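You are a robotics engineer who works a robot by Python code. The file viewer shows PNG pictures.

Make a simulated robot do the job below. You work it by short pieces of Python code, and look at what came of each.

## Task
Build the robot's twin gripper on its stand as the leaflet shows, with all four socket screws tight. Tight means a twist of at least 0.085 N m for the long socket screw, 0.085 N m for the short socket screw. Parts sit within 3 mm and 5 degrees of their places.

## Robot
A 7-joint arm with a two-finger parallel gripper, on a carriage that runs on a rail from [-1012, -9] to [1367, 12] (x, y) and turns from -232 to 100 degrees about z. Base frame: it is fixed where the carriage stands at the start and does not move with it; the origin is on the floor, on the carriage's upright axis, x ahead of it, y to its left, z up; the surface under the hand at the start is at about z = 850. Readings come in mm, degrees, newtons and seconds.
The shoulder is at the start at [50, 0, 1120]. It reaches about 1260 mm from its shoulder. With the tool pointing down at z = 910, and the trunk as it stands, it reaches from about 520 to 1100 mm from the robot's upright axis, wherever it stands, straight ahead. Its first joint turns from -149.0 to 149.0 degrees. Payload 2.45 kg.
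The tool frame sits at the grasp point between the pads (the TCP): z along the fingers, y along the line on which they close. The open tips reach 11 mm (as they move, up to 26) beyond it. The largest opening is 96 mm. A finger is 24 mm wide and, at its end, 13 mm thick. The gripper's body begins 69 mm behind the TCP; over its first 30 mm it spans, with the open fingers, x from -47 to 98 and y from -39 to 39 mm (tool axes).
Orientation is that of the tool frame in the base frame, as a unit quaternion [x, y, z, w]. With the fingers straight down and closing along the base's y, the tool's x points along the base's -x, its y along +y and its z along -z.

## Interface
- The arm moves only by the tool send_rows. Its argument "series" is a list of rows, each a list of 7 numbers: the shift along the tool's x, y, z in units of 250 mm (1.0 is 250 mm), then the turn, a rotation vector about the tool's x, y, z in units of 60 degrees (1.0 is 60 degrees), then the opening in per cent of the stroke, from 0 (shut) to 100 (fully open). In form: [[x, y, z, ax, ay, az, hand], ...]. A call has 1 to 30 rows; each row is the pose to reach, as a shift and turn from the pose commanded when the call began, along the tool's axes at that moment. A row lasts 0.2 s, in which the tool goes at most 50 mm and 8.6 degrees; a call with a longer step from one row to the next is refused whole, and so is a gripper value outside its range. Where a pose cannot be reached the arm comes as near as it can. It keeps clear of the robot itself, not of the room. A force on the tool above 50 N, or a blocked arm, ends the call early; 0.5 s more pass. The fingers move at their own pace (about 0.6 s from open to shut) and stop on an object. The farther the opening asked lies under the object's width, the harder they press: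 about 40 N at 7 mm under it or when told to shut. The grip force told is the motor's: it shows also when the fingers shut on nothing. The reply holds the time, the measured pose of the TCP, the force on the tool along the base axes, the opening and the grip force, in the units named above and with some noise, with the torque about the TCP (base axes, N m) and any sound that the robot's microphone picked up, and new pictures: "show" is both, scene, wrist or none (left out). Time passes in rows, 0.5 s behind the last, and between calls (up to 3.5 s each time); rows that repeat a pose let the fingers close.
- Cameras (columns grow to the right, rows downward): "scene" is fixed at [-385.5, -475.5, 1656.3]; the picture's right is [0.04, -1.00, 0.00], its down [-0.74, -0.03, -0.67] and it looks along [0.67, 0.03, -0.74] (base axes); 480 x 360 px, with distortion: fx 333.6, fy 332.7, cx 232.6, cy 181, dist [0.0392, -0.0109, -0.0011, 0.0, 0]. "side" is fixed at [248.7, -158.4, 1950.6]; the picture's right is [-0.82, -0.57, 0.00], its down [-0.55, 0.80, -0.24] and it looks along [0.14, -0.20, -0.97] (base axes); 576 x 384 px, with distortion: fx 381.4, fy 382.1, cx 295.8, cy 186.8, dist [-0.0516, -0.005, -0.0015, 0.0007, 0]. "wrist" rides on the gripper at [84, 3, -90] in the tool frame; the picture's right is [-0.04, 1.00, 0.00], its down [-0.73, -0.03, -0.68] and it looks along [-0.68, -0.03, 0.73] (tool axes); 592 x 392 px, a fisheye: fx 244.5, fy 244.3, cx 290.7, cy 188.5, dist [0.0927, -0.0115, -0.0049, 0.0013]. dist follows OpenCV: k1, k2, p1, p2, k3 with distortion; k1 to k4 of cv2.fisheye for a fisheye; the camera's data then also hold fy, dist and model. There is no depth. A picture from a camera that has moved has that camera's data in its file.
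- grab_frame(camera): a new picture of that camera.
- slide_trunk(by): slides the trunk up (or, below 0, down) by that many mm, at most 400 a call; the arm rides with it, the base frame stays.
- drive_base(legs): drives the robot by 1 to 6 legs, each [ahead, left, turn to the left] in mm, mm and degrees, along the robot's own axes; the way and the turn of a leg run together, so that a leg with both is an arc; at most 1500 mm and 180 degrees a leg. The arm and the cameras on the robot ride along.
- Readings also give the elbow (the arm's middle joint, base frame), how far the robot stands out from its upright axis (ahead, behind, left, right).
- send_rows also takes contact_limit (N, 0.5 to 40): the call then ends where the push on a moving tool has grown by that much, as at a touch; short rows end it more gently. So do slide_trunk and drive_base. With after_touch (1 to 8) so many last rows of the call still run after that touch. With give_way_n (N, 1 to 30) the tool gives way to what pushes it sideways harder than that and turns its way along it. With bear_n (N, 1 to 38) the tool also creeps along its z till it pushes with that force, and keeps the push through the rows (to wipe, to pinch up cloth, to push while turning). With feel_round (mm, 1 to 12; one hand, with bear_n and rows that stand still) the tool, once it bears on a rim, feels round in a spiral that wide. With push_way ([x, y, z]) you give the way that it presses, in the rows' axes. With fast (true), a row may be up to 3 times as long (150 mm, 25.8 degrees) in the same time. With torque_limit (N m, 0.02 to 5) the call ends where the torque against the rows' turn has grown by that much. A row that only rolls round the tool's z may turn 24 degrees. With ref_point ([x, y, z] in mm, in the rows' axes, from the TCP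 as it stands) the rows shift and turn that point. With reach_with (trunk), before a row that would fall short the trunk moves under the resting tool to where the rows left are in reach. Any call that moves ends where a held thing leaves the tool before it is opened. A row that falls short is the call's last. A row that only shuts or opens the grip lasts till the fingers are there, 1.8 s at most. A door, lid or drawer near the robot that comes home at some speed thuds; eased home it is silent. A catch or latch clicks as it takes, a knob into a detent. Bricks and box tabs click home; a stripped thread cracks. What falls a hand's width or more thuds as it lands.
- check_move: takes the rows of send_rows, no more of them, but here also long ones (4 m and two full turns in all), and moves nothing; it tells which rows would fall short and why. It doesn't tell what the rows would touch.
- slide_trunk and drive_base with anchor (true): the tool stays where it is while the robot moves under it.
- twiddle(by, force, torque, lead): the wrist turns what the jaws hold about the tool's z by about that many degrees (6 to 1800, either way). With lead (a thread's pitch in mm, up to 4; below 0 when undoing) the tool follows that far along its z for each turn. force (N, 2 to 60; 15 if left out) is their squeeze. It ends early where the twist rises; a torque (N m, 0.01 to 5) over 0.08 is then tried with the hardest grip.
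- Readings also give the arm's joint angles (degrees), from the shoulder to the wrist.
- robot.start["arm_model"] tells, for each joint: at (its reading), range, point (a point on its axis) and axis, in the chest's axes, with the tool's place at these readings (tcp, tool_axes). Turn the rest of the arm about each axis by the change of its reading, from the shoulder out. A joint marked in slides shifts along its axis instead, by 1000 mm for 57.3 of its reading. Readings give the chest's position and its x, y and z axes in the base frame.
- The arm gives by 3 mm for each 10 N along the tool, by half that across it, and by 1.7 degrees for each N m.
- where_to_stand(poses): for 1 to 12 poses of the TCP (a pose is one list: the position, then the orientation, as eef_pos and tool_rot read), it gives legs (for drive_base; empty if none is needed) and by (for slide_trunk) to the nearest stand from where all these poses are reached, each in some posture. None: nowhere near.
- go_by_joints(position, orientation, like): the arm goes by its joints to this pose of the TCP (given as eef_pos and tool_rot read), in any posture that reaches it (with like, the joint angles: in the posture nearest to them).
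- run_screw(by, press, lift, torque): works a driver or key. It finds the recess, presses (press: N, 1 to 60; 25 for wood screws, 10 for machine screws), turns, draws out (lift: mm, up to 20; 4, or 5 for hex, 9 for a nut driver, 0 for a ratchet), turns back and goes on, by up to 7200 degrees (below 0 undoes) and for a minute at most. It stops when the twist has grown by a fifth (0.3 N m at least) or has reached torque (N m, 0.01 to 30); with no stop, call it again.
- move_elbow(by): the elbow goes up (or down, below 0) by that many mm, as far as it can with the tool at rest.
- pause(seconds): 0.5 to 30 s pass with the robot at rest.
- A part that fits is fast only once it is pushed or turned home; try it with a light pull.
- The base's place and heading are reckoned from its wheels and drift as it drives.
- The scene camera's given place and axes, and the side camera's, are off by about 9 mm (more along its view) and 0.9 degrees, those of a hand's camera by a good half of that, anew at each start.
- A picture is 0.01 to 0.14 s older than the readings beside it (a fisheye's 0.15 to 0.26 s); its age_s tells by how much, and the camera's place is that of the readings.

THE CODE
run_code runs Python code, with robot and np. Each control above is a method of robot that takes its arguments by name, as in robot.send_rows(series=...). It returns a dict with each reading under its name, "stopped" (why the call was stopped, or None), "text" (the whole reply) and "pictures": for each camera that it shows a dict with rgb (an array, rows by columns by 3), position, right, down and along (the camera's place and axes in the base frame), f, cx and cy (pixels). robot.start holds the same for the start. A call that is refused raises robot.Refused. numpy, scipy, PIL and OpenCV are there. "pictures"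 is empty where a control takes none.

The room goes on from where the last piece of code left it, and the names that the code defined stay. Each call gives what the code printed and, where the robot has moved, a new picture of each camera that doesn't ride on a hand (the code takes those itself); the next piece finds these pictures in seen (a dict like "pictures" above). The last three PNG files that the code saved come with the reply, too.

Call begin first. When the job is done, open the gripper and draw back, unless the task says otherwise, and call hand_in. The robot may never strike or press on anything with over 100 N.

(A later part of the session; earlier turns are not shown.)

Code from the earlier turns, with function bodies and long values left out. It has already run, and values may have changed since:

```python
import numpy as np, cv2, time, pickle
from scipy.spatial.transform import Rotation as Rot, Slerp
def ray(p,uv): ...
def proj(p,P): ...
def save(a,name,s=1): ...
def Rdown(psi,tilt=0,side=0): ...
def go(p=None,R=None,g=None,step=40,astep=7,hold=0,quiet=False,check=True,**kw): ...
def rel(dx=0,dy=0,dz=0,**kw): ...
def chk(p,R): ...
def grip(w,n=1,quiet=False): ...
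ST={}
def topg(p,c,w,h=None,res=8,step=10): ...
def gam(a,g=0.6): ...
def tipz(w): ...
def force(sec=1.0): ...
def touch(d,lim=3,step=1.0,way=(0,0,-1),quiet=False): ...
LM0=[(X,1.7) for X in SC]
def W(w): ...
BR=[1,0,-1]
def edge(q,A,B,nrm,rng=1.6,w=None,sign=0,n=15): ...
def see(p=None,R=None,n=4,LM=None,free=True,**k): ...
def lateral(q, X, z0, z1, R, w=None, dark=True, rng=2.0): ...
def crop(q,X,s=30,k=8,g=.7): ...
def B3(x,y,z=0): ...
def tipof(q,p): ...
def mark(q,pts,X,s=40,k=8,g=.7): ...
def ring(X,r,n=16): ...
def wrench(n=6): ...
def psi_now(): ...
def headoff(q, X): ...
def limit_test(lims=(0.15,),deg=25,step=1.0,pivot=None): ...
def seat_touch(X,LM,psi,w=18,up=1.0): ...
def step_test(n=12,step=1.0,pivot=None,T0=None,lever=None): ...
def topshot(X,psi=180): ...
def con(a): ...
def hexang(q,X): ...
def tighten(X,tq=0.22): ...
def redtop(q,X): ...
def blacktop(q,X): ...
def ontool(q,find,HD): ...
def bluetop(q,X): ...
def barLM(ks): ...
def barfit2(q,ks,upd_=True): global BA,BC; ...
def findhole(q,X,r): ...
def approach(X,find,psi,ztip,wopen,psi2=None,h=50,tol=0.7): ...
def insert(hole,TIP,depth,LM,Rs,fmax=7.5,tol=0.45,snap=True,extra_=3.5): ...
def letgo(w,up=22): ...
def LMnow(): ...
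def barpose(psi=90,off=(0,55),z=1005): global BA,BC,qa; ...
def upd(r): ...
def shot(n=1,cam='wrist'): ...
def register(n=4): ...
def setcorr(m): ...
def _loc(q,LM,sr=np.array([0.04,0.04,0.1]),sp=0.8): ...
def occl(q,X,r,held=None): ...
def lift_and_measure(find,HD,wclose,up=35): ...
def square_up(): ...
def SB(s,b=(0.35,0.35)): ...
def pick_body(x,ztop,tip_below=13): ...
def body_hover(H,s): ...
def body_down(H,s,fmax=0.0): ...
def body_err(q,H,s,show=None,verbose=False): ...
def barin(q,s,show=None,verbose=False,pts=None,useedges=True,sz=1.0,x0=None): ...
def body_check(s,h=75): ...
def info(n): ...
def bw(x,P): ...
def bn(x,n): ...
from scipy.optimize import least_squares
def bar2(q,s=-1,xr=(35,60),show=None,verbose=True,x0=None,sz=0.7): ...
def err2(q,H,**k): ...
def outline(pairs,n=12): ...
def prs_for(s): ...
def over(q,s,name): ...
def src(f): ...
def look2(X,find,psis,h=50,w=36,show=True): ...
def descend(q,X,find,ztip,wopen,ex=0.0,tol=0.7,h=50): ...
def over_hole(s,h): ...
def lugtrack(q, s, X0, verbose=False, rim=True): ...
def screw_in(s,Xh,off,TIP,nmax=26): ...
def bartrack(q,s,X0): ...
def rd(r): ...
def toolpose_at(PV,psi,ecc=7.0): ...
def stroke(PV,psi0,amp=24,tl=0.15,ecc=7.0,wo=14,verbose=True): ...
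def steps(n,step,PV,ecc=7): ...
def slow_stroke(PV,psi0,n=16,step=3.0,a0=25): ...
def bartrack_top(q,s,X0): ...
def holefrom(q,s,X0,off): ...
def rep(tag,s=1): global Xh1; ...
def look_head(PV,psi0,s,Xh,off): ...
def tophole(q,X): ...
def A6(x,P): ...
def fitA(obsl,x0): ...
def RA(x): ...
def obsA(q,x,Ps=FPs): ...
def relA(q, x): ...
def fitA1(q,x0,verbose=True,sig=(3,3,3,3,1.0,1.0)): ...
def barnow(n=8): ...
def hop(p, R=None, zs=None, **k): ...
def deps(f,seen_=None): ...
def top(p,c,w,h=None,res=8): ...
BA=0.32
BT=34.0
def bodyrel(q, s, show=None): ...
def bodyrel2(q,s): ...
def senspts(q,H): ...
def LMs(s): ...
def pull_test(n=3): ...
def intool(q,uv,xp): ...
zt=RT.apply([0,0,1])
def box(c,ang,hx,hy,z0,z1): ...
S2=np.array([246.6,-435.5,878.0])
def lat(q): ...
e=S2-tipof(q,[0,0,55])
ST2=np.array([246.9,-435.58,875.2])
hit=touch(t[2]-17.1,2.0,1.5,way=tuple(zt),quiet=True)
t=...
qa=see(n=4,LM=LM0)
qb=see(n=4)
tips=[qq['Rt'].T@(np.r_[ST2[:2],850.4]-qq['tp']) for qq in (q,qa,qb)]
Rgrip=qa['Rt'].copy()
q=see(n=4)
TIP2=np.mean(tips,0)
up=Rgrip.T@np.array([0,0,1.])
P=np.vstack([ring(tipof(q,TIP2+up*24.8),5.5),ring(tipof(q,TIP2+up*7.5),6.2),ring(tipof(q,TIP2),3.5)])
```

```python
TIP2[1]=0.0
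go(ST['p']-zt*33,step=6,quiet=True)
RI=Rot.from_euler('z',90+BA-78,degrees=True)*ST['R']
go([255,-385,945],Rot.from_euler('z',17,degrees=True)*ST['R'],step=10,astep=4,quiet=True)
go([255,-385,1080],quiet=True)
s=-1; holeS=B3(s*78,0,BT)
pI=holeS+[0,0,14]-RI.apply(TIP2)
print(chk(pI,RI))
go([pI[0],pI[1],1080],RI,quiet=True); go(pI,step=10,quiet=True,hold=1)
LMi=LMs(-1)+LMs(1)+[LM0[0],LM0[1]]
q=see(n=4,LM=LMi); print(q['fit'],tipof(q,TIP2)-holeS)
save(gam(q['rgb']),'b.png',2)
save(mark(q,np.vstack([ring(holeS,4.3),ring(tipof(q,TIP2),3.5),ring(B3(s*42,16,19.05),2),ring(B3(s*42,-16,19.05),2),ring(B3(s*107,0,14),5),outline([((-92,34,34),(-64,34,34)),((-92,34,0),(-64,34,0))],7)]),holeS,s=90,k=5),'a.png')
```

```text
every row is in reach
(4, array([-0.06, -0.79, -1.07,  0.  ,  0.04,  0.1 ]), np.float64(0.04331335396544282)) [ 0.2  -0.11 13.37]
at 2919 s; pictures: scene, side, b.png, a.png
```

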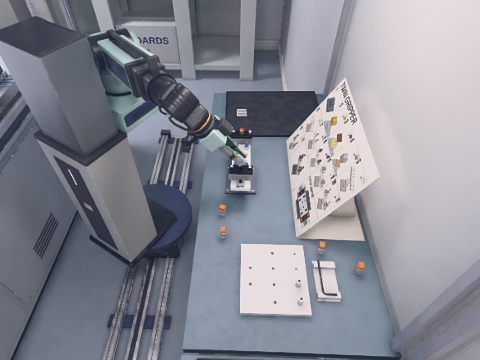

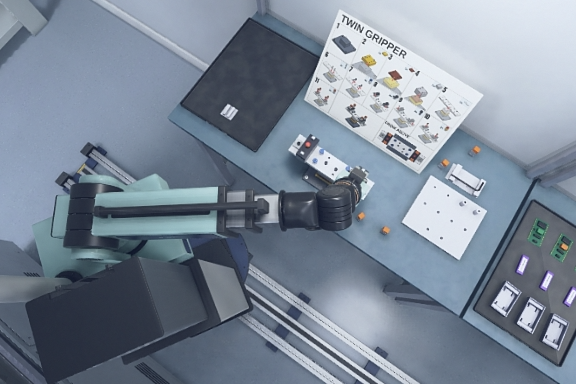

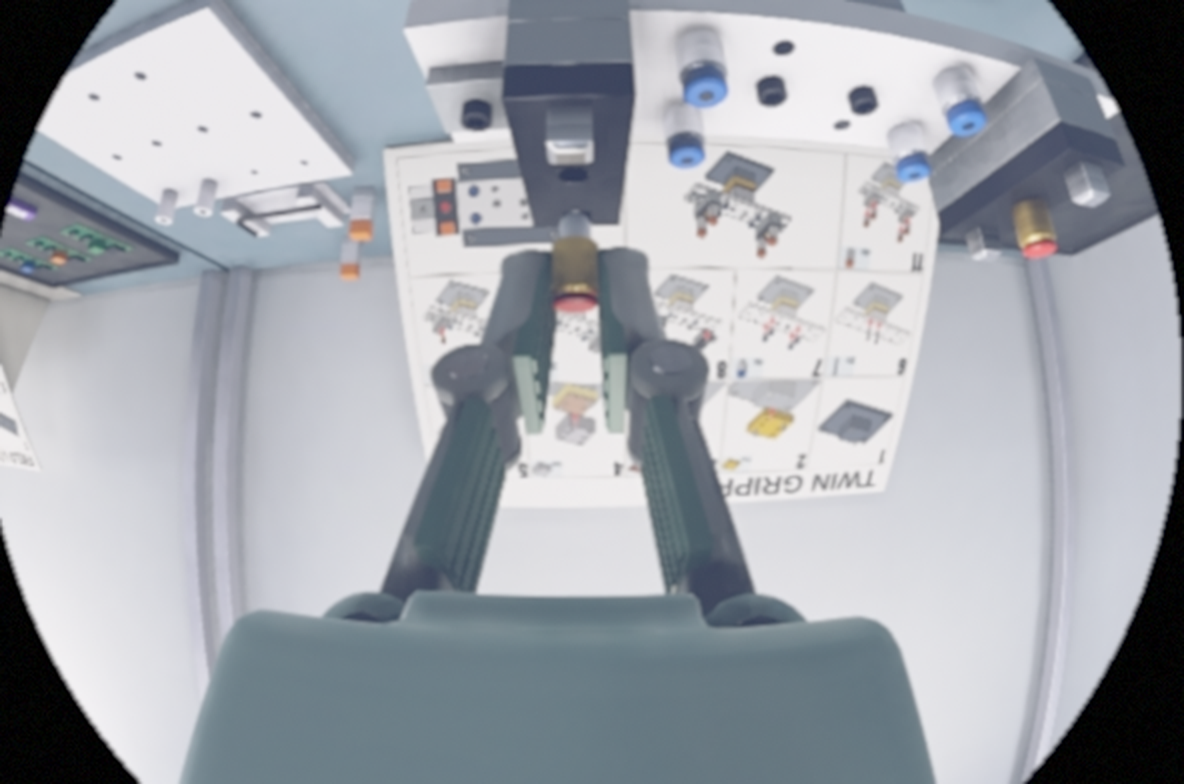

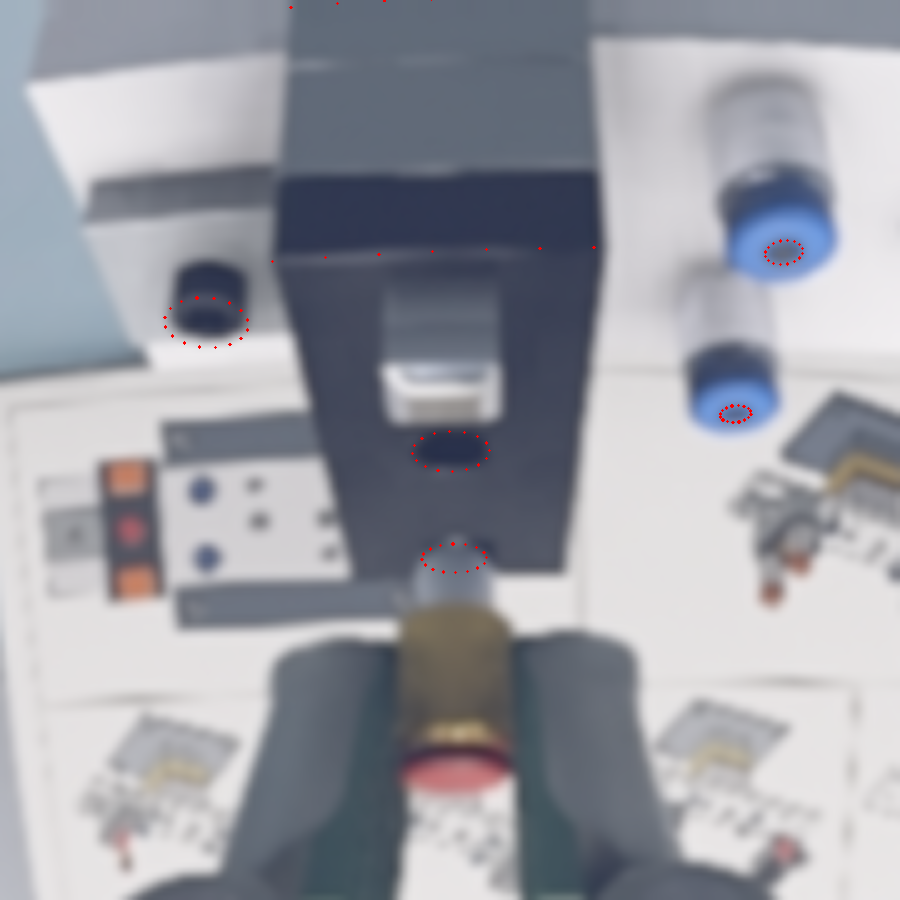

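```python
res=insert(holeS,TIP2,7.0,LMs(-1)+LMs(1),RI,fmax=5.0,tol=0.45,extra_=2.5); print(res)
q=shot(3); save(crop(q,holeS,60,7),'a.png')
```

```text
start [0.08 0.36 2.  ] n 4
cmd 1.1 at [0.01 0.54 2.11] F [-0.12  0.12 -0.1 ] n 4
cmd 0.2 at [ 0.06 -0.28  0.21] F [-0.07  0.22 -0.26] n 4
cmd -0.7 at [ 0.91 -0.36 -0.77] F [-0.57 -0.1   0.39] n 4
cmd -1.6 at [ 0.94 -0.45 -0.82] F [-0.83  0.06  0.14] n 4
cmd -2.5 at [ 0.4  -0.21 -1.71] F [-1.07 -0.04  1.69] n 4
cmd -3.4 at [ 0.31 -0.14 -2.74] F [-0.59 -0.05 -0.1 ] n 4
cmd -4.3 at [ 0.4  -0.37 -3.92] F [-0.11  0.05 -0.7 ] n 4
cmd -5.2 at [ 0.33 -0.26 -4.88] F [-0.06  0.11 -0.19] n 4
cmd -6.1 at [ 0.49 -0.09 -4.94] F [-2.25  0.11  0.12] n 4
cmd -7.0 at [ 0.43 -0.14 -6.75] F [-0.59 -0.13 -0.03] n 4
cmd -7.9 at [ 0.34 -0.16 -7.48] F [-0.18  0.32  0.91] n 4
cmd -8.8 at [ 0.32 -0.08 -7.44] F [-0.01 -0.2   0.76] n 4
  >> heard: snap
cmd -9.7 at [ 0.06 -0.01 -7.37] F [-0.59 -0.3   2.96] n 4
heard
at 2947 s; pictures: scene, side, a.png
```

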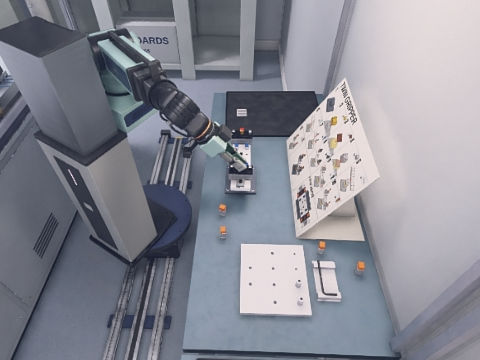

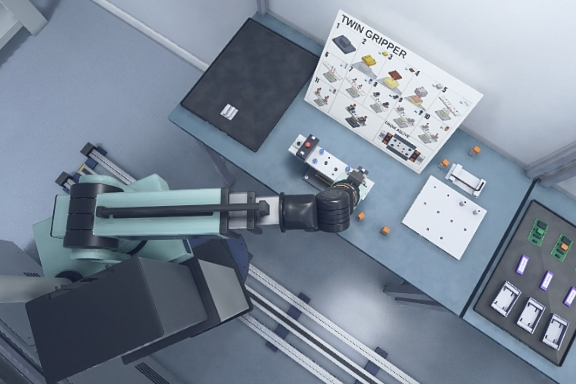

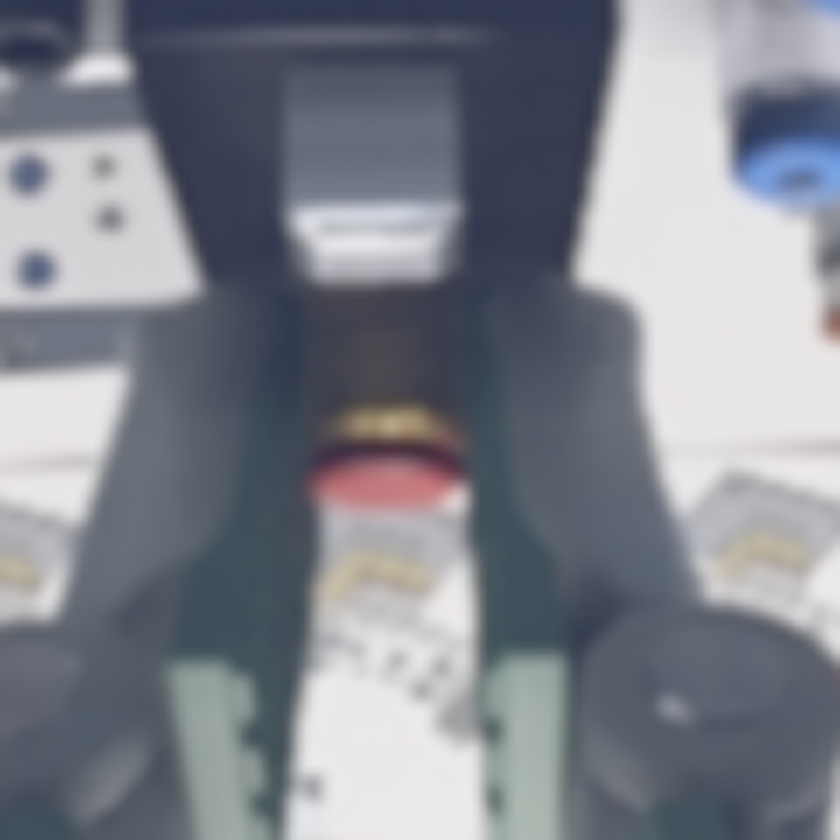

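```python
letgo(26,up=25)
rel(dz=50,step=15,quiet=True)
go([270,-440,1110],Rdown(90),g=W(60),astep=5,quiet=True)
hop([330,-560,1075],Rdown(90),zs=1100)
q=see(n=6); save(gam(q['rgb'],0.9),'a.png',2)
```

```text
at 2960 s; pictures: scene, side, a.png
```

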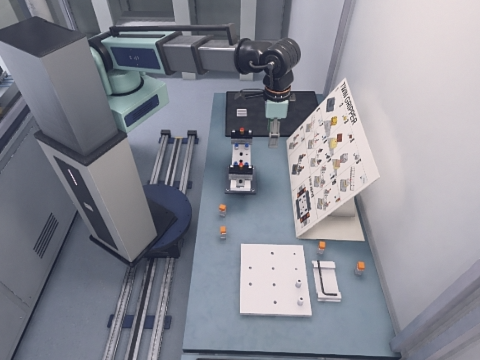

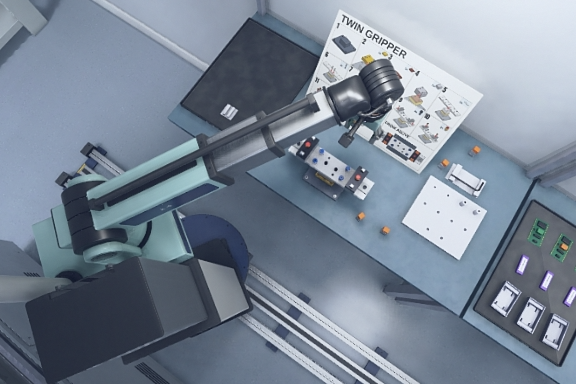

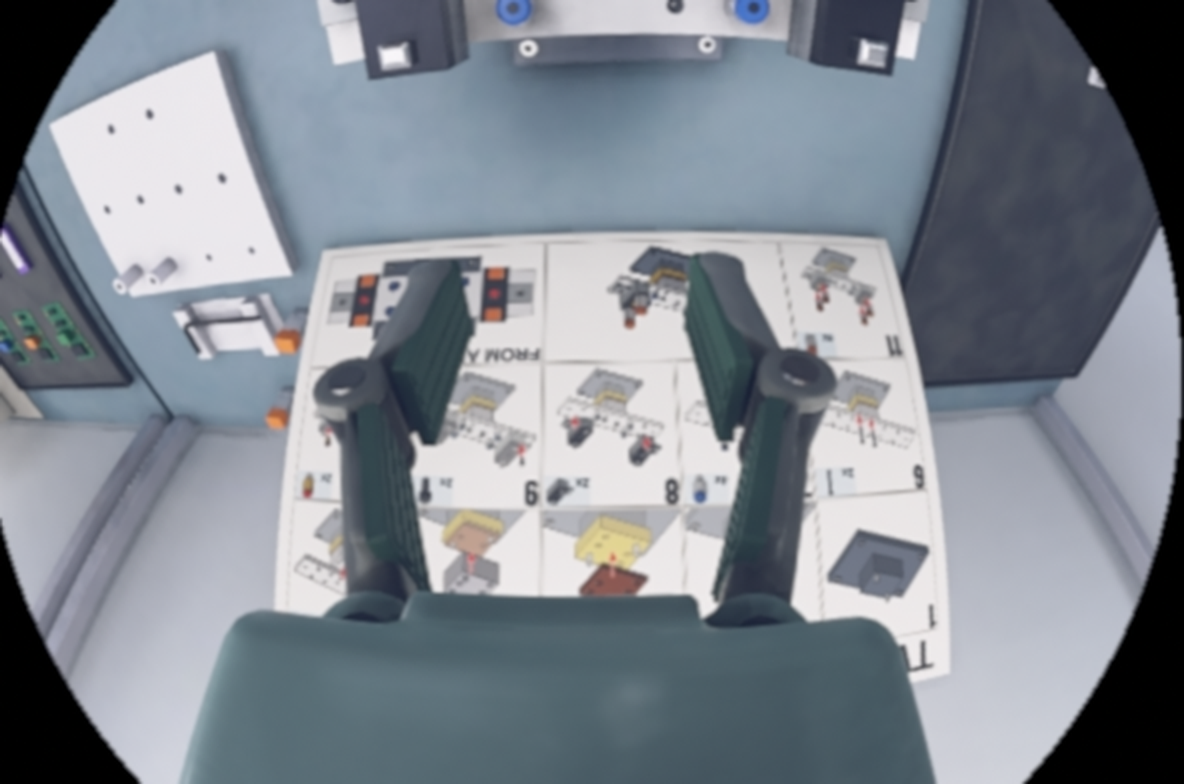

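```python
Fo=np.array([129,-431,893.])
hop([129+60,-431-0,1030],Rdown(180),zs=1090)
go([Fo[0]+55,Fo[1],990],quiet=True)
qT=see(n=5); 
hop([Fo[0]-10,Fo[1],945],Rdown(180),zs=1000)
qa=see(n=5)
go([Fo[0]-0,Fo[1]+10,945],Rdown(90),quiet=True); qb=see(n=5)
save(np.hstack([np.array(crop(qq,Fo-[0,0,15],50,5,0.8)) for qq in (qT,qa,qb)]),'a.png')
save(topg(qT,Fo,40,res=16,step=5),'b.png')
```

```text
at 2976 s; pictures: scene, side, a.png, b.png
```

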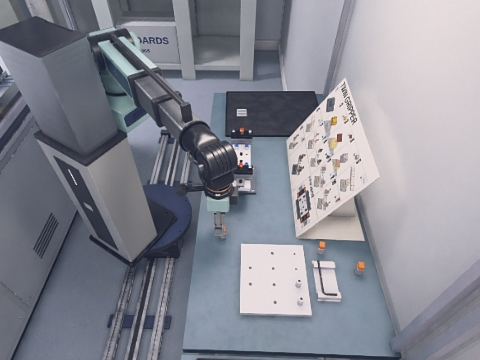

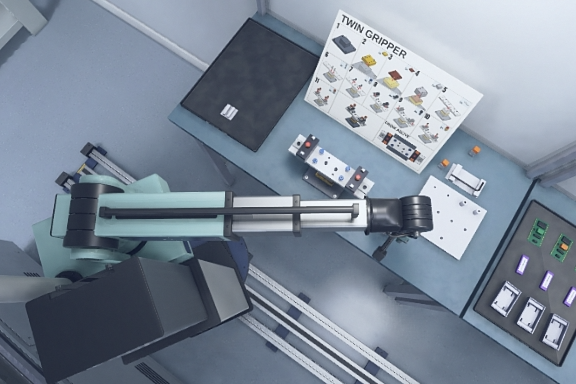

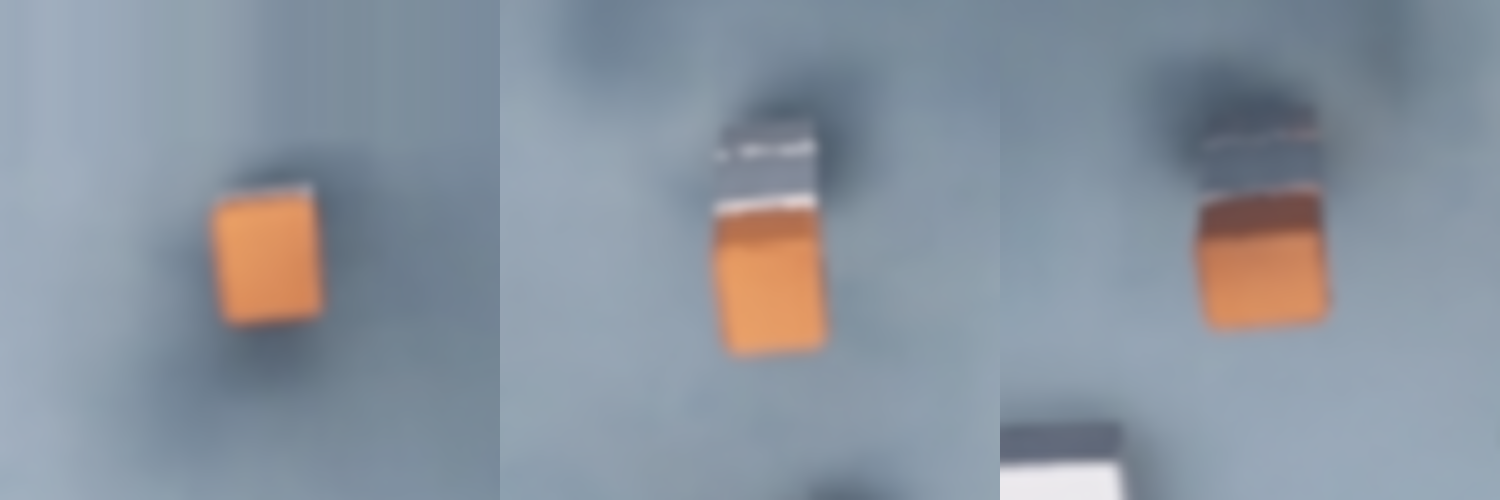

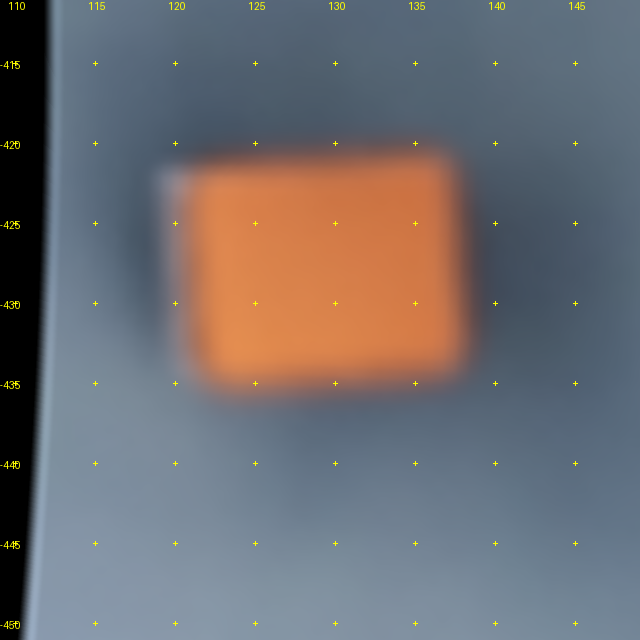

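```python
def rect_obs(q,x,hx,hy,rng=2.0):
    # silhouette edges of the orange top that face away from, or sideways to, the camera
    Rz=Rot.from_euler('z',x[3],degrees=True); out=[]
    C=q['position']
    for k,(n,t,h,l) in enumerate((((1,0,0),(0,1,0),hx,hy),((-1,0,0),(0,1,0),hx,hy),((0,1,0),(1,0,0),hy,hx),((0,-1,0),(1,0,0),hy,hx))):
        nw=Rz.apply(n); tw=Rz.apply(t); M=x[:3]+nw*h
        if (C-M)@nw>2.0: continue
        A,Bq=M-tw*l*0.65,M+tw*l*0.65
        e_=edge(q,A,Bq,nw,rng=rng,w=BR,sign=-1,n=7)
        for tt,oo in zip(np.linspace(0,1,7),e_[2]):
            if abs(oo)<rng-0.1: out.append((q,k,np.ravel(ray(q,proj(q,A+(Bq-A)*tt+nw*oo)))))
    return out
def rect_fit(qs_,x0,hx=8.3,hy=7.2,sz=3,sh=1,verbose=True,sa=20):
    y0=np.r_[x0[:4],hx,hy].astype(float); y=y0.copy()
    for rng in (4,2,1.2):
        O=sum([rect_obs(q_,y,y[4],y[5],rng) for q_ in qs_],[])
        def res(y):
            Rz=Rot.from_euler('z',y[3],degrees=True); r=[]
            for q_,k,d in O:
                C=q_['position']; l=Rz.inv().apply(C+d*(y[2]-C[2])/d[2]-y[:3])
                r.append([l[0]-y[4],-l[0]-y[4],l[1]-y[5],-l[1]-y[5]][k]/0.3)
            return np.r_[r,(y[2]-y0[2])/sz,(y[4:]-y0[4:])/sh,(y[3]-y0[3])/sa,(y[:2]-y0[:2])/10]
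        s_=least_squares(res,y,loss='cauchy',f_scale=1.5); y=s_.x
    if verbose: print('rect',y.round(2),'n',len(O),'rms %.2f'%(0.3*np.sqrt(np.mean(s_.fun[:len(O)]**2))))
    return y
yf=rect_fit([qT,qa,qb],np.array([129.5,-428,893,3]))
def fbox(y,zs=(0,),hx=None,hy=None):
    hx=y[4] if hx is None else hx; hy=y[5] if hy is None else hy
    Rz=Rot.from_euler('z',y[3],degrees=True)
    return np.array([y[:3]+Rz.apply([sx*hx,sy*hy,z]) for sx in(1,-1) for sy in(1,-1) for z in zs])
save(np.hstack([np.array(mark(qq,fbox(yf,(0,-12,-30,850.4-yf[2])),yf[:3]-[0,0,15],s=36,k=7)) for qq in (qT,qa,qb)]),'a.png')
```

```text
rect [ 130.36 -428.14  891.57    3.87    7.84    7.13] n 63 rms 0.29
at 2976 s; pictures: a.png
```

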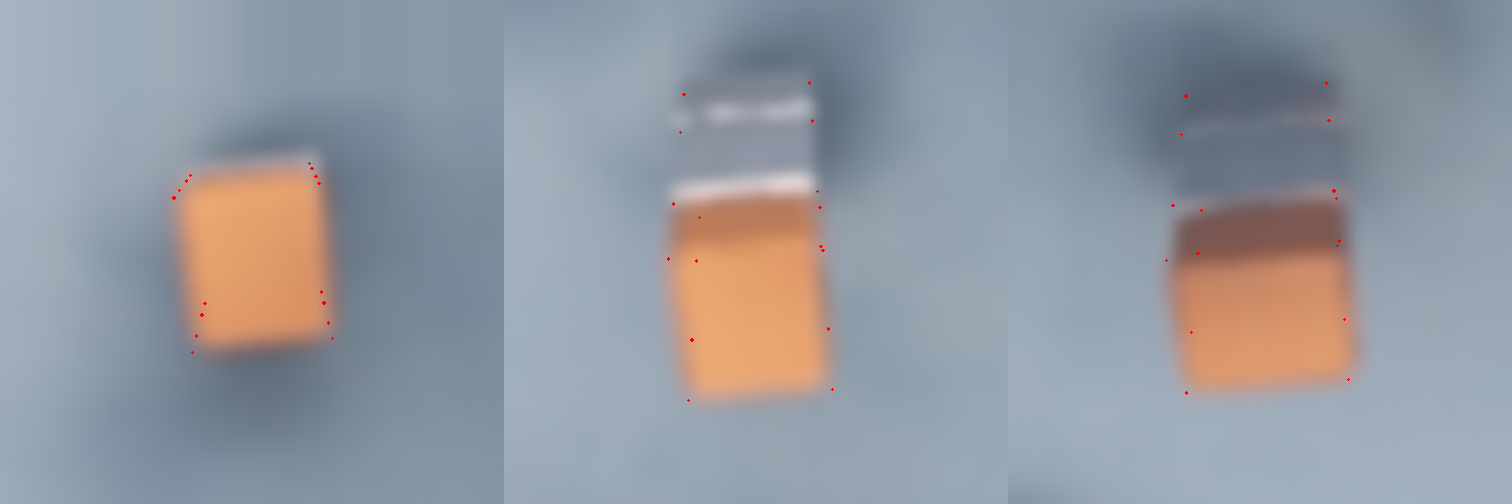

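```python
FH=42.0; FZ=850.4+FH; HX,HYY=8.35,7.1
def ffit(q,y,verbose=False,sa=20): 
    return rect_fit([q],np.r_[y[:2],y[2],y[3]],hx=HX,hy=HYY,sz=0.01,sh=0.15,verbose=verbose,sa=sa)
def finger_down(y,flip=False,below=22,wopen=30,psi=None):
    y=np.r_[y[:2],FZ,y[3]]
    ps=(y[3]+90+(180 if flip else 0)) if psi is None else psi
    go(g=W(40),quiet=True,hold=1)
    q=see([y[0],y[1],FZ+45],Rdown(ps)); y=ffit(q,y,True)
    if psi is None: ps=y[3]+90+(180 if flip else 0)
    go(g=W(wopen),hold=2,quiet=True)
    go(ST['p']+np.r_[y[:2]-q['tp'][:2],-13],Rdown(ps),hold=1,quiet=True)
    for i in range(4):
        q=see(); y=ffit(q,y,True); o=q['Rt'].T@(y[:3]-q['tp'])
        if np.abs(o[:2]).max()<1: break
        go(ST['p']+np.r_[(y[:3]-tipof(q,[0,0,o[2]]))[:2],0],hold=1,quiet=True)
    hit=touch(q['tp'][2]-(FZ-below+tipz(17)),2.0,1.5,quiet=True)
    for i in range(5):
        q=see(); y=ffit(q,y,True,sa=1); HD=q['Rt'].T@(y[:3]-q['tp'])
        if (abs(HD[1])<0.6 and abs(HD[0])<1.2) or i==4: break
        go(ST['p']+np.r_[(y[:3]-tipof(q,[0,0,HD[2]]))[:2]*0.8,0],hold=1,quiet=True)
    print('hit',hit,'top in tool',HD,'yaw err',(y[3]+90-psi_now()+90)%180-90)
    save(mark(q,fbox(y,(0,-12,-30,-FH)),y[:3]-[0,0,15],s=50,k=8),'a.png')
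    return q,y,HD
q,yf,HD=finger_down(np.array([129.8,-428.1,FZ,3.9]))
```

```text
rect [ 130.08 -428.43  892.4     3.36    8.2     7.1 ] n 21 rms 0.06
rect [ 129.6  -428.17  892.4     3.33    8.02    7.1 ] n 21 rms 0.08
rect [ 130.34 -428.12  892.4     4.      7.97    7.1 ] n 21 rms 0.10
hit False top in tool [0.72 0.47 3.96] yaw err 0.5305048147631766
at 2985 s; pictures: scene, side, a.png
```

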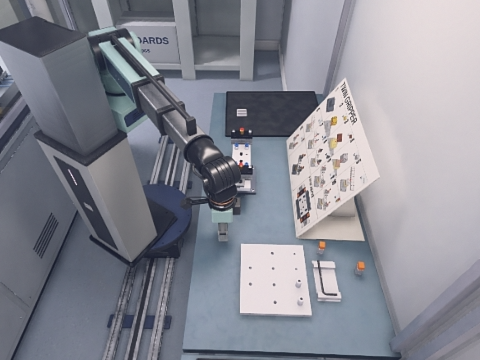

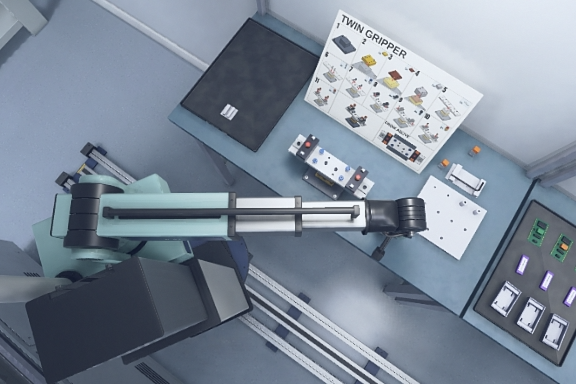

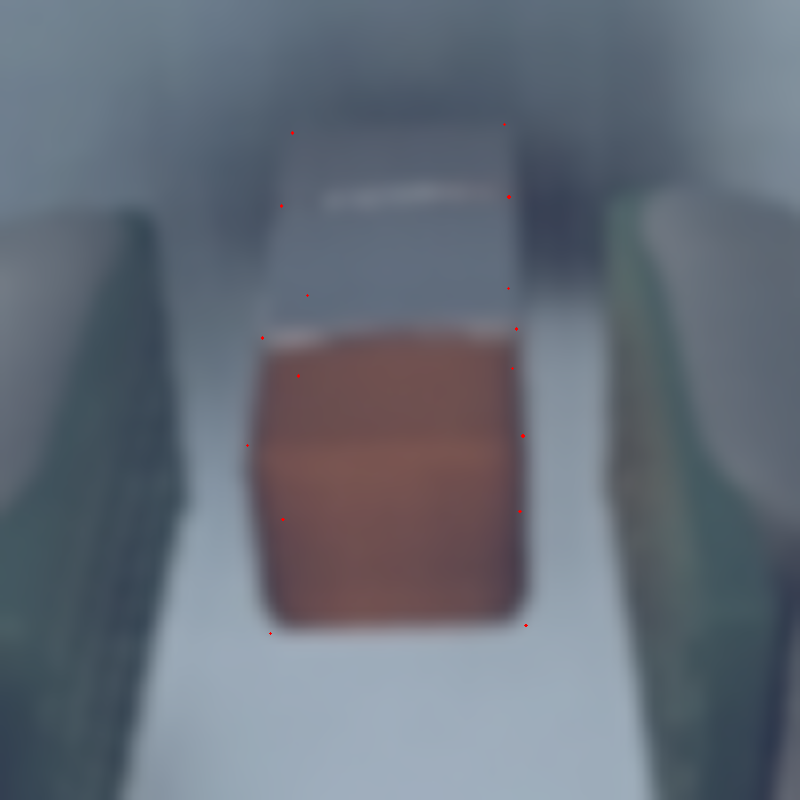

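```python
def finger_lift(HD,up=30):
    grip(21,2,quiet=True); grip(6,3,quiet=True)
    rel(dz=5,step=2,quiet=True); rel(dz=up-5,step=10,quiet=True)
    q=see(n=4)
    y=np.r_[tipof(q,HD*[1,0,1]),psi_now()-90,8.0,7.1]
    ux=q['Rt'][:,0]; uy=q['Rt'][:,1]; Z=np.array([0,0,1.])
    far=edge(q,y[:3]-ux*7.1-uy*4,y[:3]-ux*7.1+uy*4,-ux,rng=2.5,w=BR,sign=-1,n=7)
    bot_=edge(q,y[:3]+ux*7.1-Z*FH-uy*4,y[:3]+ux*7.1-Z*FH+uy*4,ux,rng=2.5,n=7)
    print('w',ST['r']['grip_width'],ST['r']['grasp_force'],'far edge dx %.2f sd %.2f'%(-far[0],far[1]),'bottom dx %.2f sd %.2f'%bot_[:2],'F',force(0.6))
    save(mark(q,fbox(y,(0,-12,-30,-FH)),y[:3]-[0,0,15],s=50,k=8),'a.png')
    return q,-far[0],bot_[0]
q,dxt,dxb=finger_lift(HD)
```

```text
w 17.1 39.7 far edge dx -0.35 sd 0.14 bottom dx 0.15 sd 0.03 F [-0.05  0.09 -0.44]
at 2990 s; pictures: scene, side, a.png
```

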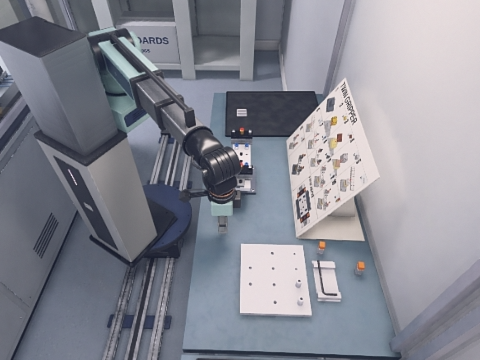

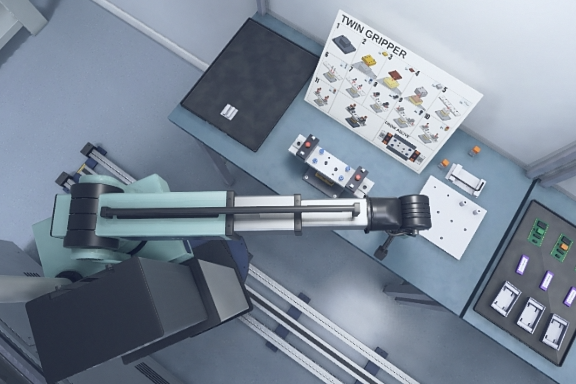

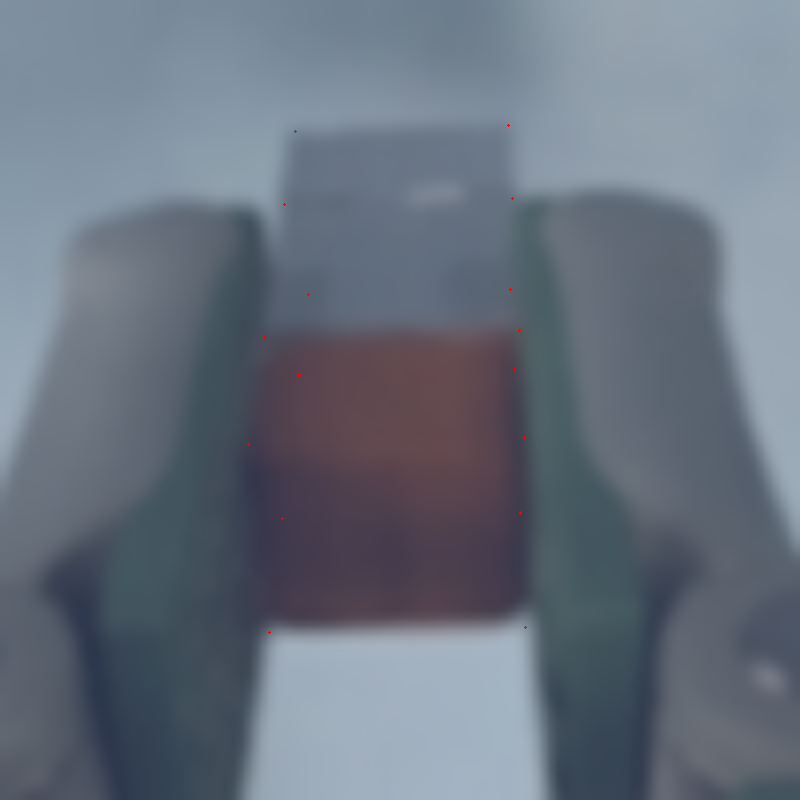

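```python
def finger_over(s,sy,TIPF,psi=90):
    Rs=Rdown(psi+BA); peg=B3(s*78,sy*26.05-0.2,BT+10)
    hop(peg+[0,0,14]-Rs.apply(TIPF),Rs,zs=1110)
    q=see(n=4,LM=LMs(s)); print(q['fit'],tipof(q,TIPF)-peg)
    Rb=Rot.from_euler('z',BA,degrees=True)
    P=np.array([B3(s*78+a,yy*26.05-0.2+b,BT+z) for a in(-5,5) for b in(-4,4) for z in (0,9) for yy in(1,-1)]+[tipof(q,TIPF+[a,b,0]) for a in(-7,7) for b in(-8.5,8.5)])
    save(mark(q,np.vstack([P,ring(B3(s*42,16,19.05),2),ring(B3(s*42,-16,19.05),2)]),B3(s*70,0,BT),s=100,k=5),'a.png')
    return peg,Rs
TIPF=np.array([HD[0]+0.1,-0.15,HD[2]+FH])
peg,Rs=finger_over(1,-1,TIPF)
```

```text
(2, array([-0.22,  1.51, -0.27,  0.  ,  0.  ,  0.01]), np.float64(0.017393395346941523)) [ 0.06  2.3  14.55]
at 2997 s; pictures: scene, side, a.png
```

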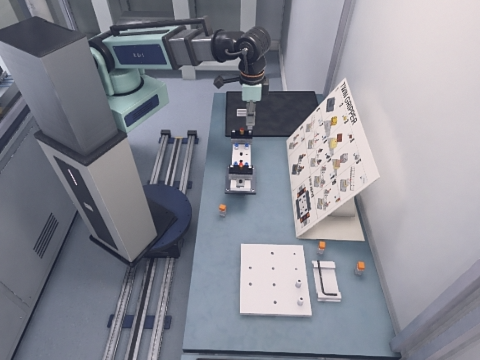

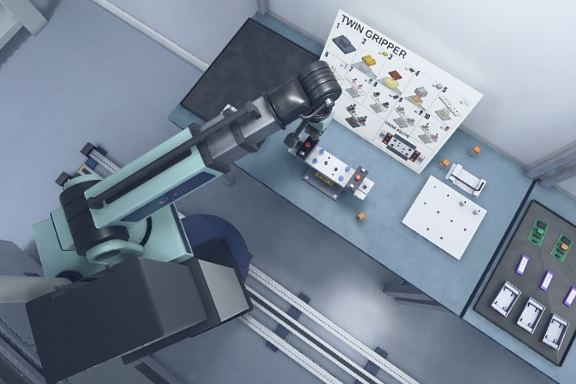

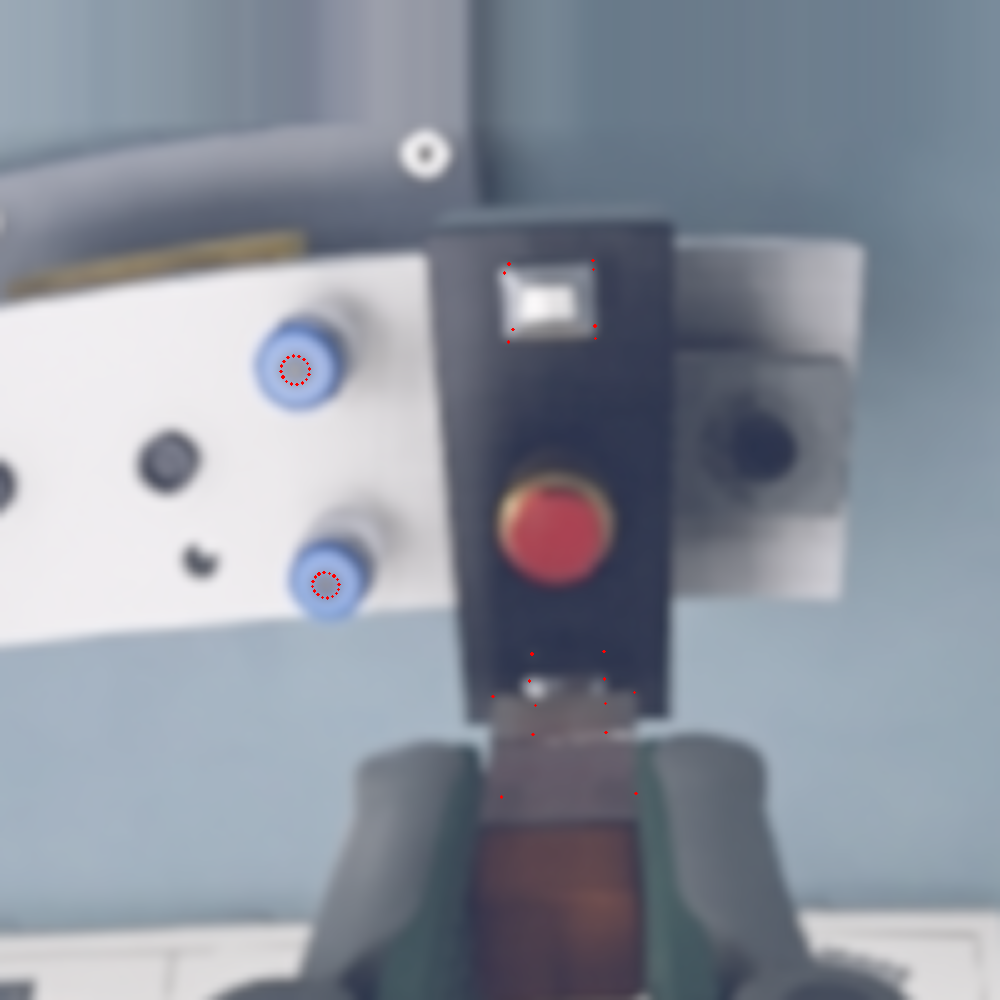

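```python
res=insert(peg+[-0.25,0,0],TIPF,10.0,LMs(1),Rs,fmax=5.0,tol=0.45,extra_=2.5); print(res)
q=shot(3); save(crop(q,peg,70,6),'a.png')
```

```text
start [-0.04  0.27  3.07] n 2
cmd 2.2 at [-0.12  0.09  1.71] F [-0.58  0.45 -0.02] n 2
cmd 1.3 at [0.   0.2  0.97] F [ 0.07 -0.17  0.26] n 2
cmd 0.4 at [0.02 0.18 1.04] F [-0.18  0.15 -0.13] n 2
cmd -0.5 at [-0.05  0.36  0.24] F [-0.26  0.7   0.6 ] n 2
cmd -1.4 at [ 0.05  0.83 -0.24] F [-0.2   1.9   2.38] n 2
  shift [-0.08  0.8 ]
cmd -0.8 at [-0.07  1.31  0.47] F [-0.15 -0.07  0.22] n 2
cmd -1.7 at [-0.52  1.46 -1.33] F [ 0.24 -0.5   0.03] n 2
cmd -2.6 at [-0.63  1.4  -2.57] F [0.08 0.1  0.1 ] n 2
cmd -3.5 at [-0.02  1.33 -3.7 ] F [-1.22  0.12  0.45] n 2
cmd -4.4 at [-0.04  1.46 -4.57] F [-0.47  0.04  0.13] n 2
cmd -5.3 at [-0.08  1.36 -4.85] F [-0.28  0.31  0.31] n 2
cmd -6.2 at [-0.06  1.59 -5.74] F [-0.12 -1.65  0.69] n 2
cmd -7.1 at [-0.07  0.89 -6.  ] F [-0.37  1.07  0.08] n 2
cmd -8.0 at [ 0.05  1.04 -6.76] F [-0.1   0.86  0.06] n 2
cmd -8.9 at [-0.51  1.05 -7.69] F [ 1.01 -0.15  0.09] n 2
cmd -9.8 at [-0.42  1.04 -8.93] F [-0.06 -0.2   0.15] n 2
  >> heard: snap
cmd -10.7 at [-0.26  1.15 -8.92] F [1.14 1.02 2.85] n 2
heard
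at 3031 s; pictures: scene, side, a.png
```

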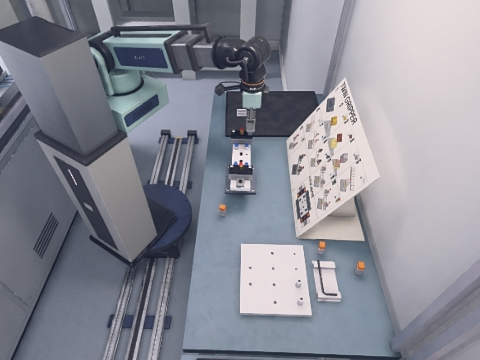

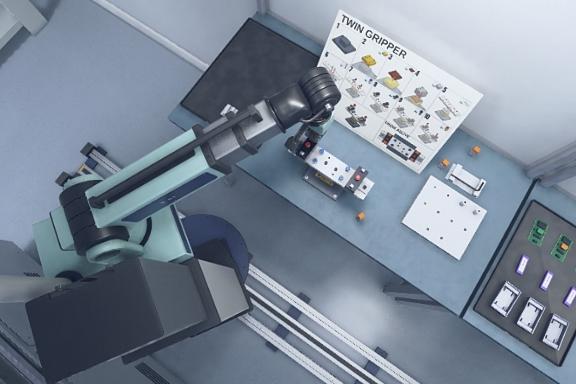

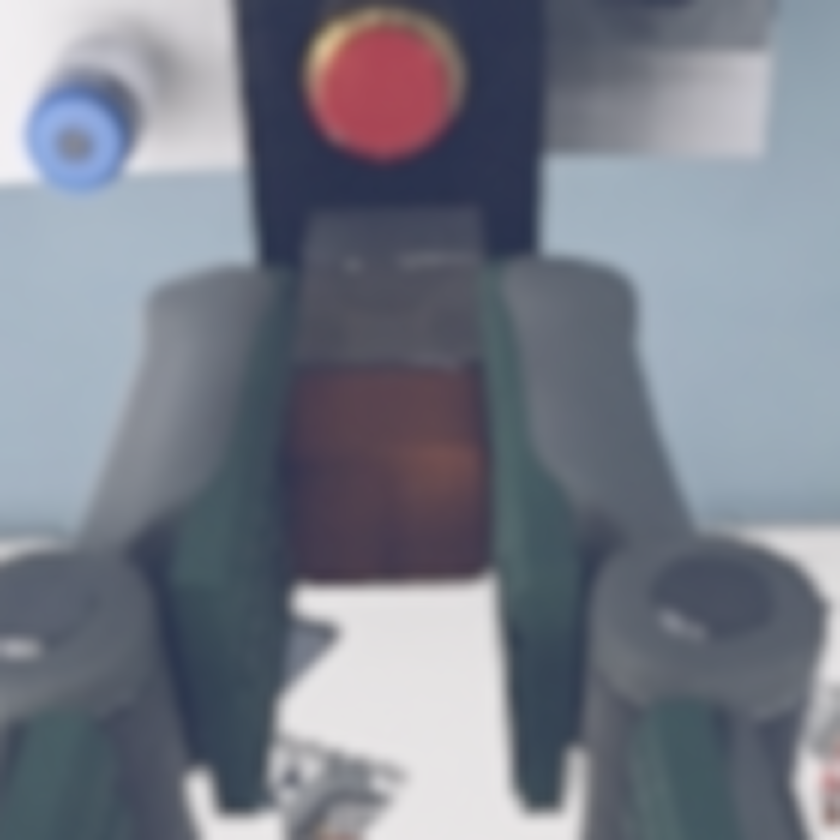

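```python
letgo(30,up=45)
ZS=1110
q=see(n=4,LM=LMs(1))
y=ffit(q,np.r_[B3(78,-26.2,BT+FH),BA],True); print(y[:3]-B3(78,-26,BT+FH))
save(mark(q,fbox(y,(0,-FH)),y[:3]-[0,0,20],s=70,k=6),'b.png')
go(g=W(40),quiet=True)
hop([190,-400,960],Rdown(158))
q=see(n=4); y1=rect_fit([q],np.array([208,-421,FZ,68]),hx=8.0,hy=7.1,sz=0.01,sh=0.15)
save(mark(q,fbox(y1,(0,-FH)),y1[:3],s=90,k=5),'a.png')
```

```text
rect [ 429.41 -497.45 1029.4     1.25    8.22    7.1 ] n 21 rms 0.06
[-0.63  0.09 -0.  ]
rect [ 208.55 -422.35  892.4    71.97    8.      7.1 ] n 14 rms 0.03
at 3045 s; pictures: scene, side, b.png, a.png
```

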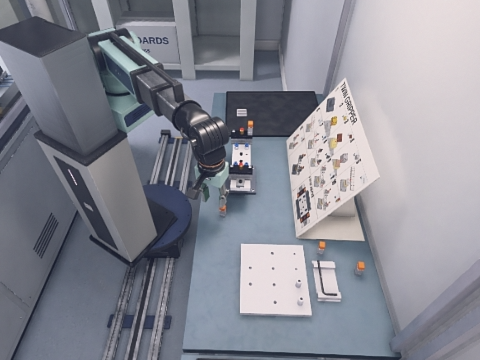

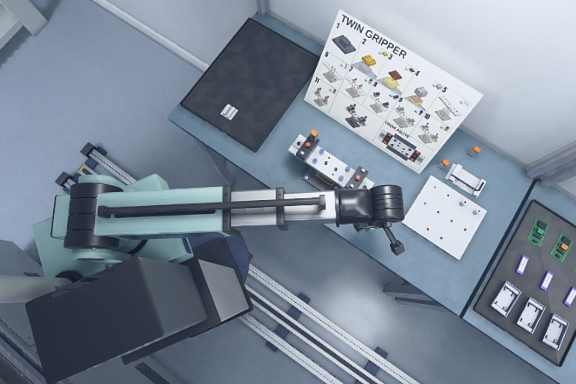

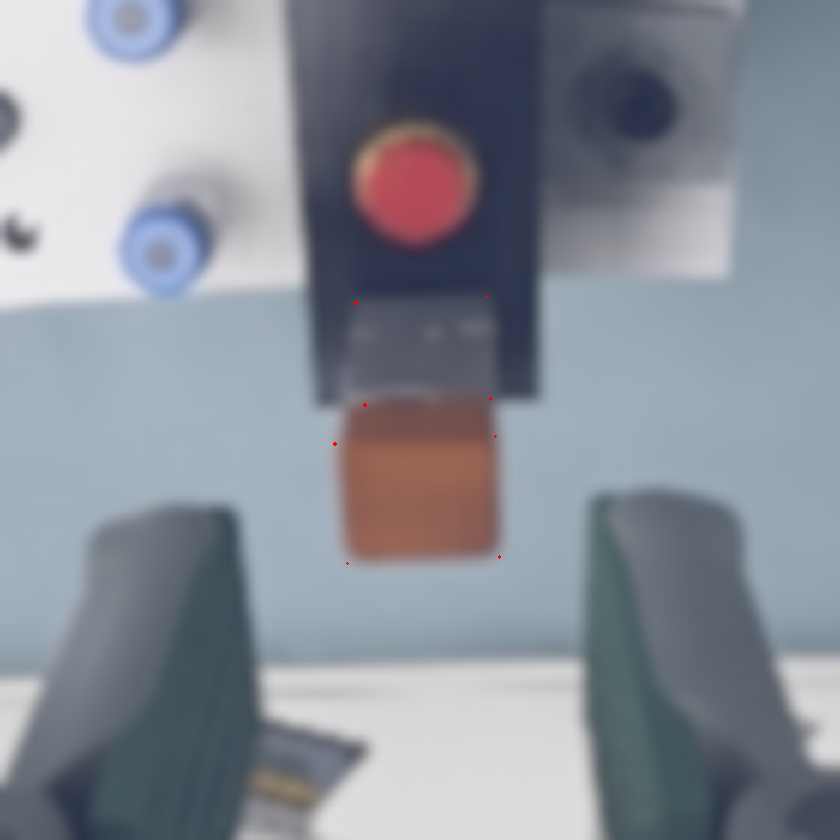

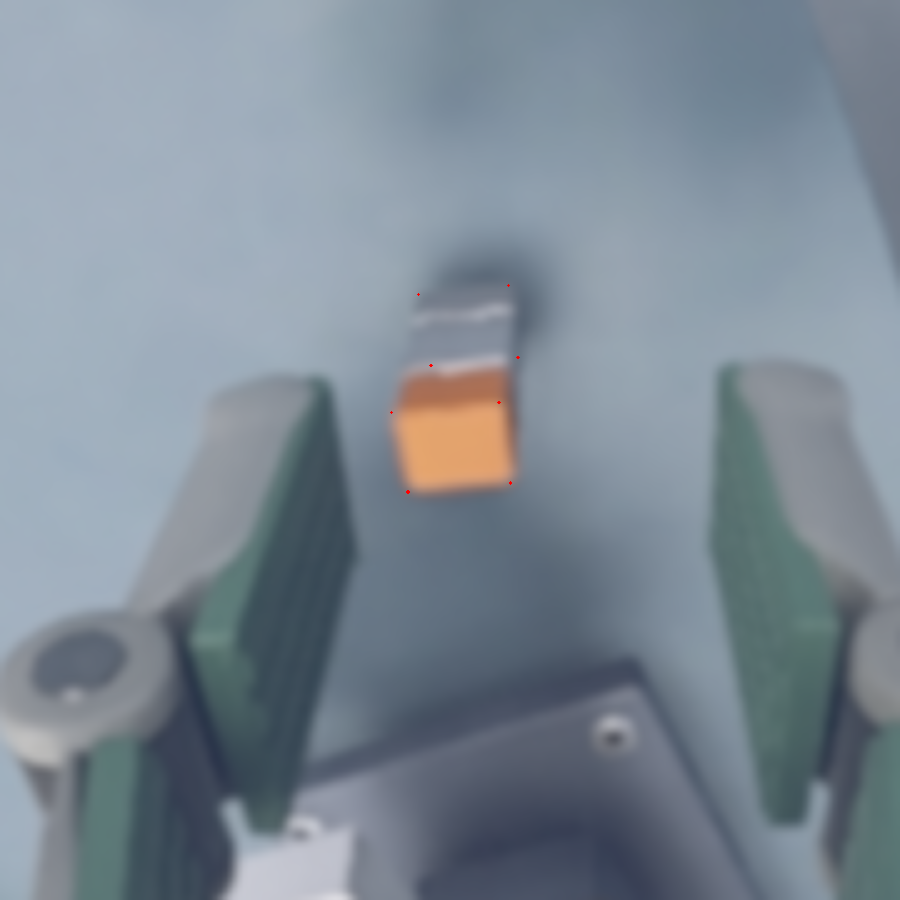

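```python
def finger_down(y,flip=False,below=22,wopen=30,psi=None,ex=0.0):
    y=np.r_[y[:2],FZ,y[3]]
    ps=(y[3]+90+(180 if flip else 0)) if psi is None else psi
    go(g=W(40),quiet=True,hold=1)
    q=see(np.array([y[0],y[1],FZ+45])-Rdown(ps).apply([ex,0,0]),Rdown(ps)); y=ffit(q,y,True)
    if psi is None: ps=y[3]+90+(180 if flip else 0)
    go(g=W(wopen),hold=2,quiet=True)
    go(ST['p']+np.r_[(y[:3]-tipof(q,[ex,0,45]))[:2],-13],Rdown(ps),hold=1,quiet=True)
    for i in range(4):
        q=see(); y=ffit(q,y,True); o=q['Rt'].T@(y[:3]-q['tp'])-[ex,0,0]
        if np.abs(o[:2]).max()<1: break
        go(ST['p']+np.r_[(y[:3]-tipof(q,[ex,0,o[2]]))[:2],0],hold=1,quiet=True)
    hit=touch(q['tp'][2]-(FZ-below+tipz(17)),2.0,1.5,quiet=True)
    for i in range(5):
        q=see(); y=ffit(q,y,True,sa=1); HD=q['Rt'].T@(y[:3]-q['tp'])
        if hit or (abs(HD[1])<0.6 and abs(HD[0]-ex)<1.2) or i==4: break
        go(ST['p']+np.r_[(y[:3]-tipof(q,[ex,0,HD[2]]))[:2]*0.8,0],hold=1,quiet=True)
    print('hit',hit,'top in tool',HD,'yaw err',(y[3]+90-psi_now()+90)%180-90,force(0.5))
    save(mark(q,fbox(y,(0,-12,-30,-FH)),y[:3]-[0,0,15],s=50,k=8),'a.png')
    return q,y,HD
q,yf,HD=finger_down(y1,below=17,ex=-4)
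```

```text
rect [ 208.53 -422.27  892.4    71.85    8.33    7.1 ] n 21 rms 0.04
rect [ 207.87 -421.8   892.4    72.07    8.23    7.1 ] n 21 rms 0.07
rect [ 209.05 -422.07  892.4    71.92    8.13    7.1 ] n 21 rms 0.05
rect [ 208.82 -421.67  892.4    72.31    8.14    7.1 ] n 21 rms 0.07
rect [ 207.81 -421.52  892.4    72.28    8.13    7.1 ] n 21 rms 0.06
hit False top in tool [-3.08 -0.28  9.64] yaw err 0.19423858209660239 [ 0.28 -0.04 -0.29]
at 3056 s; pictures: scene, side, a.png
```

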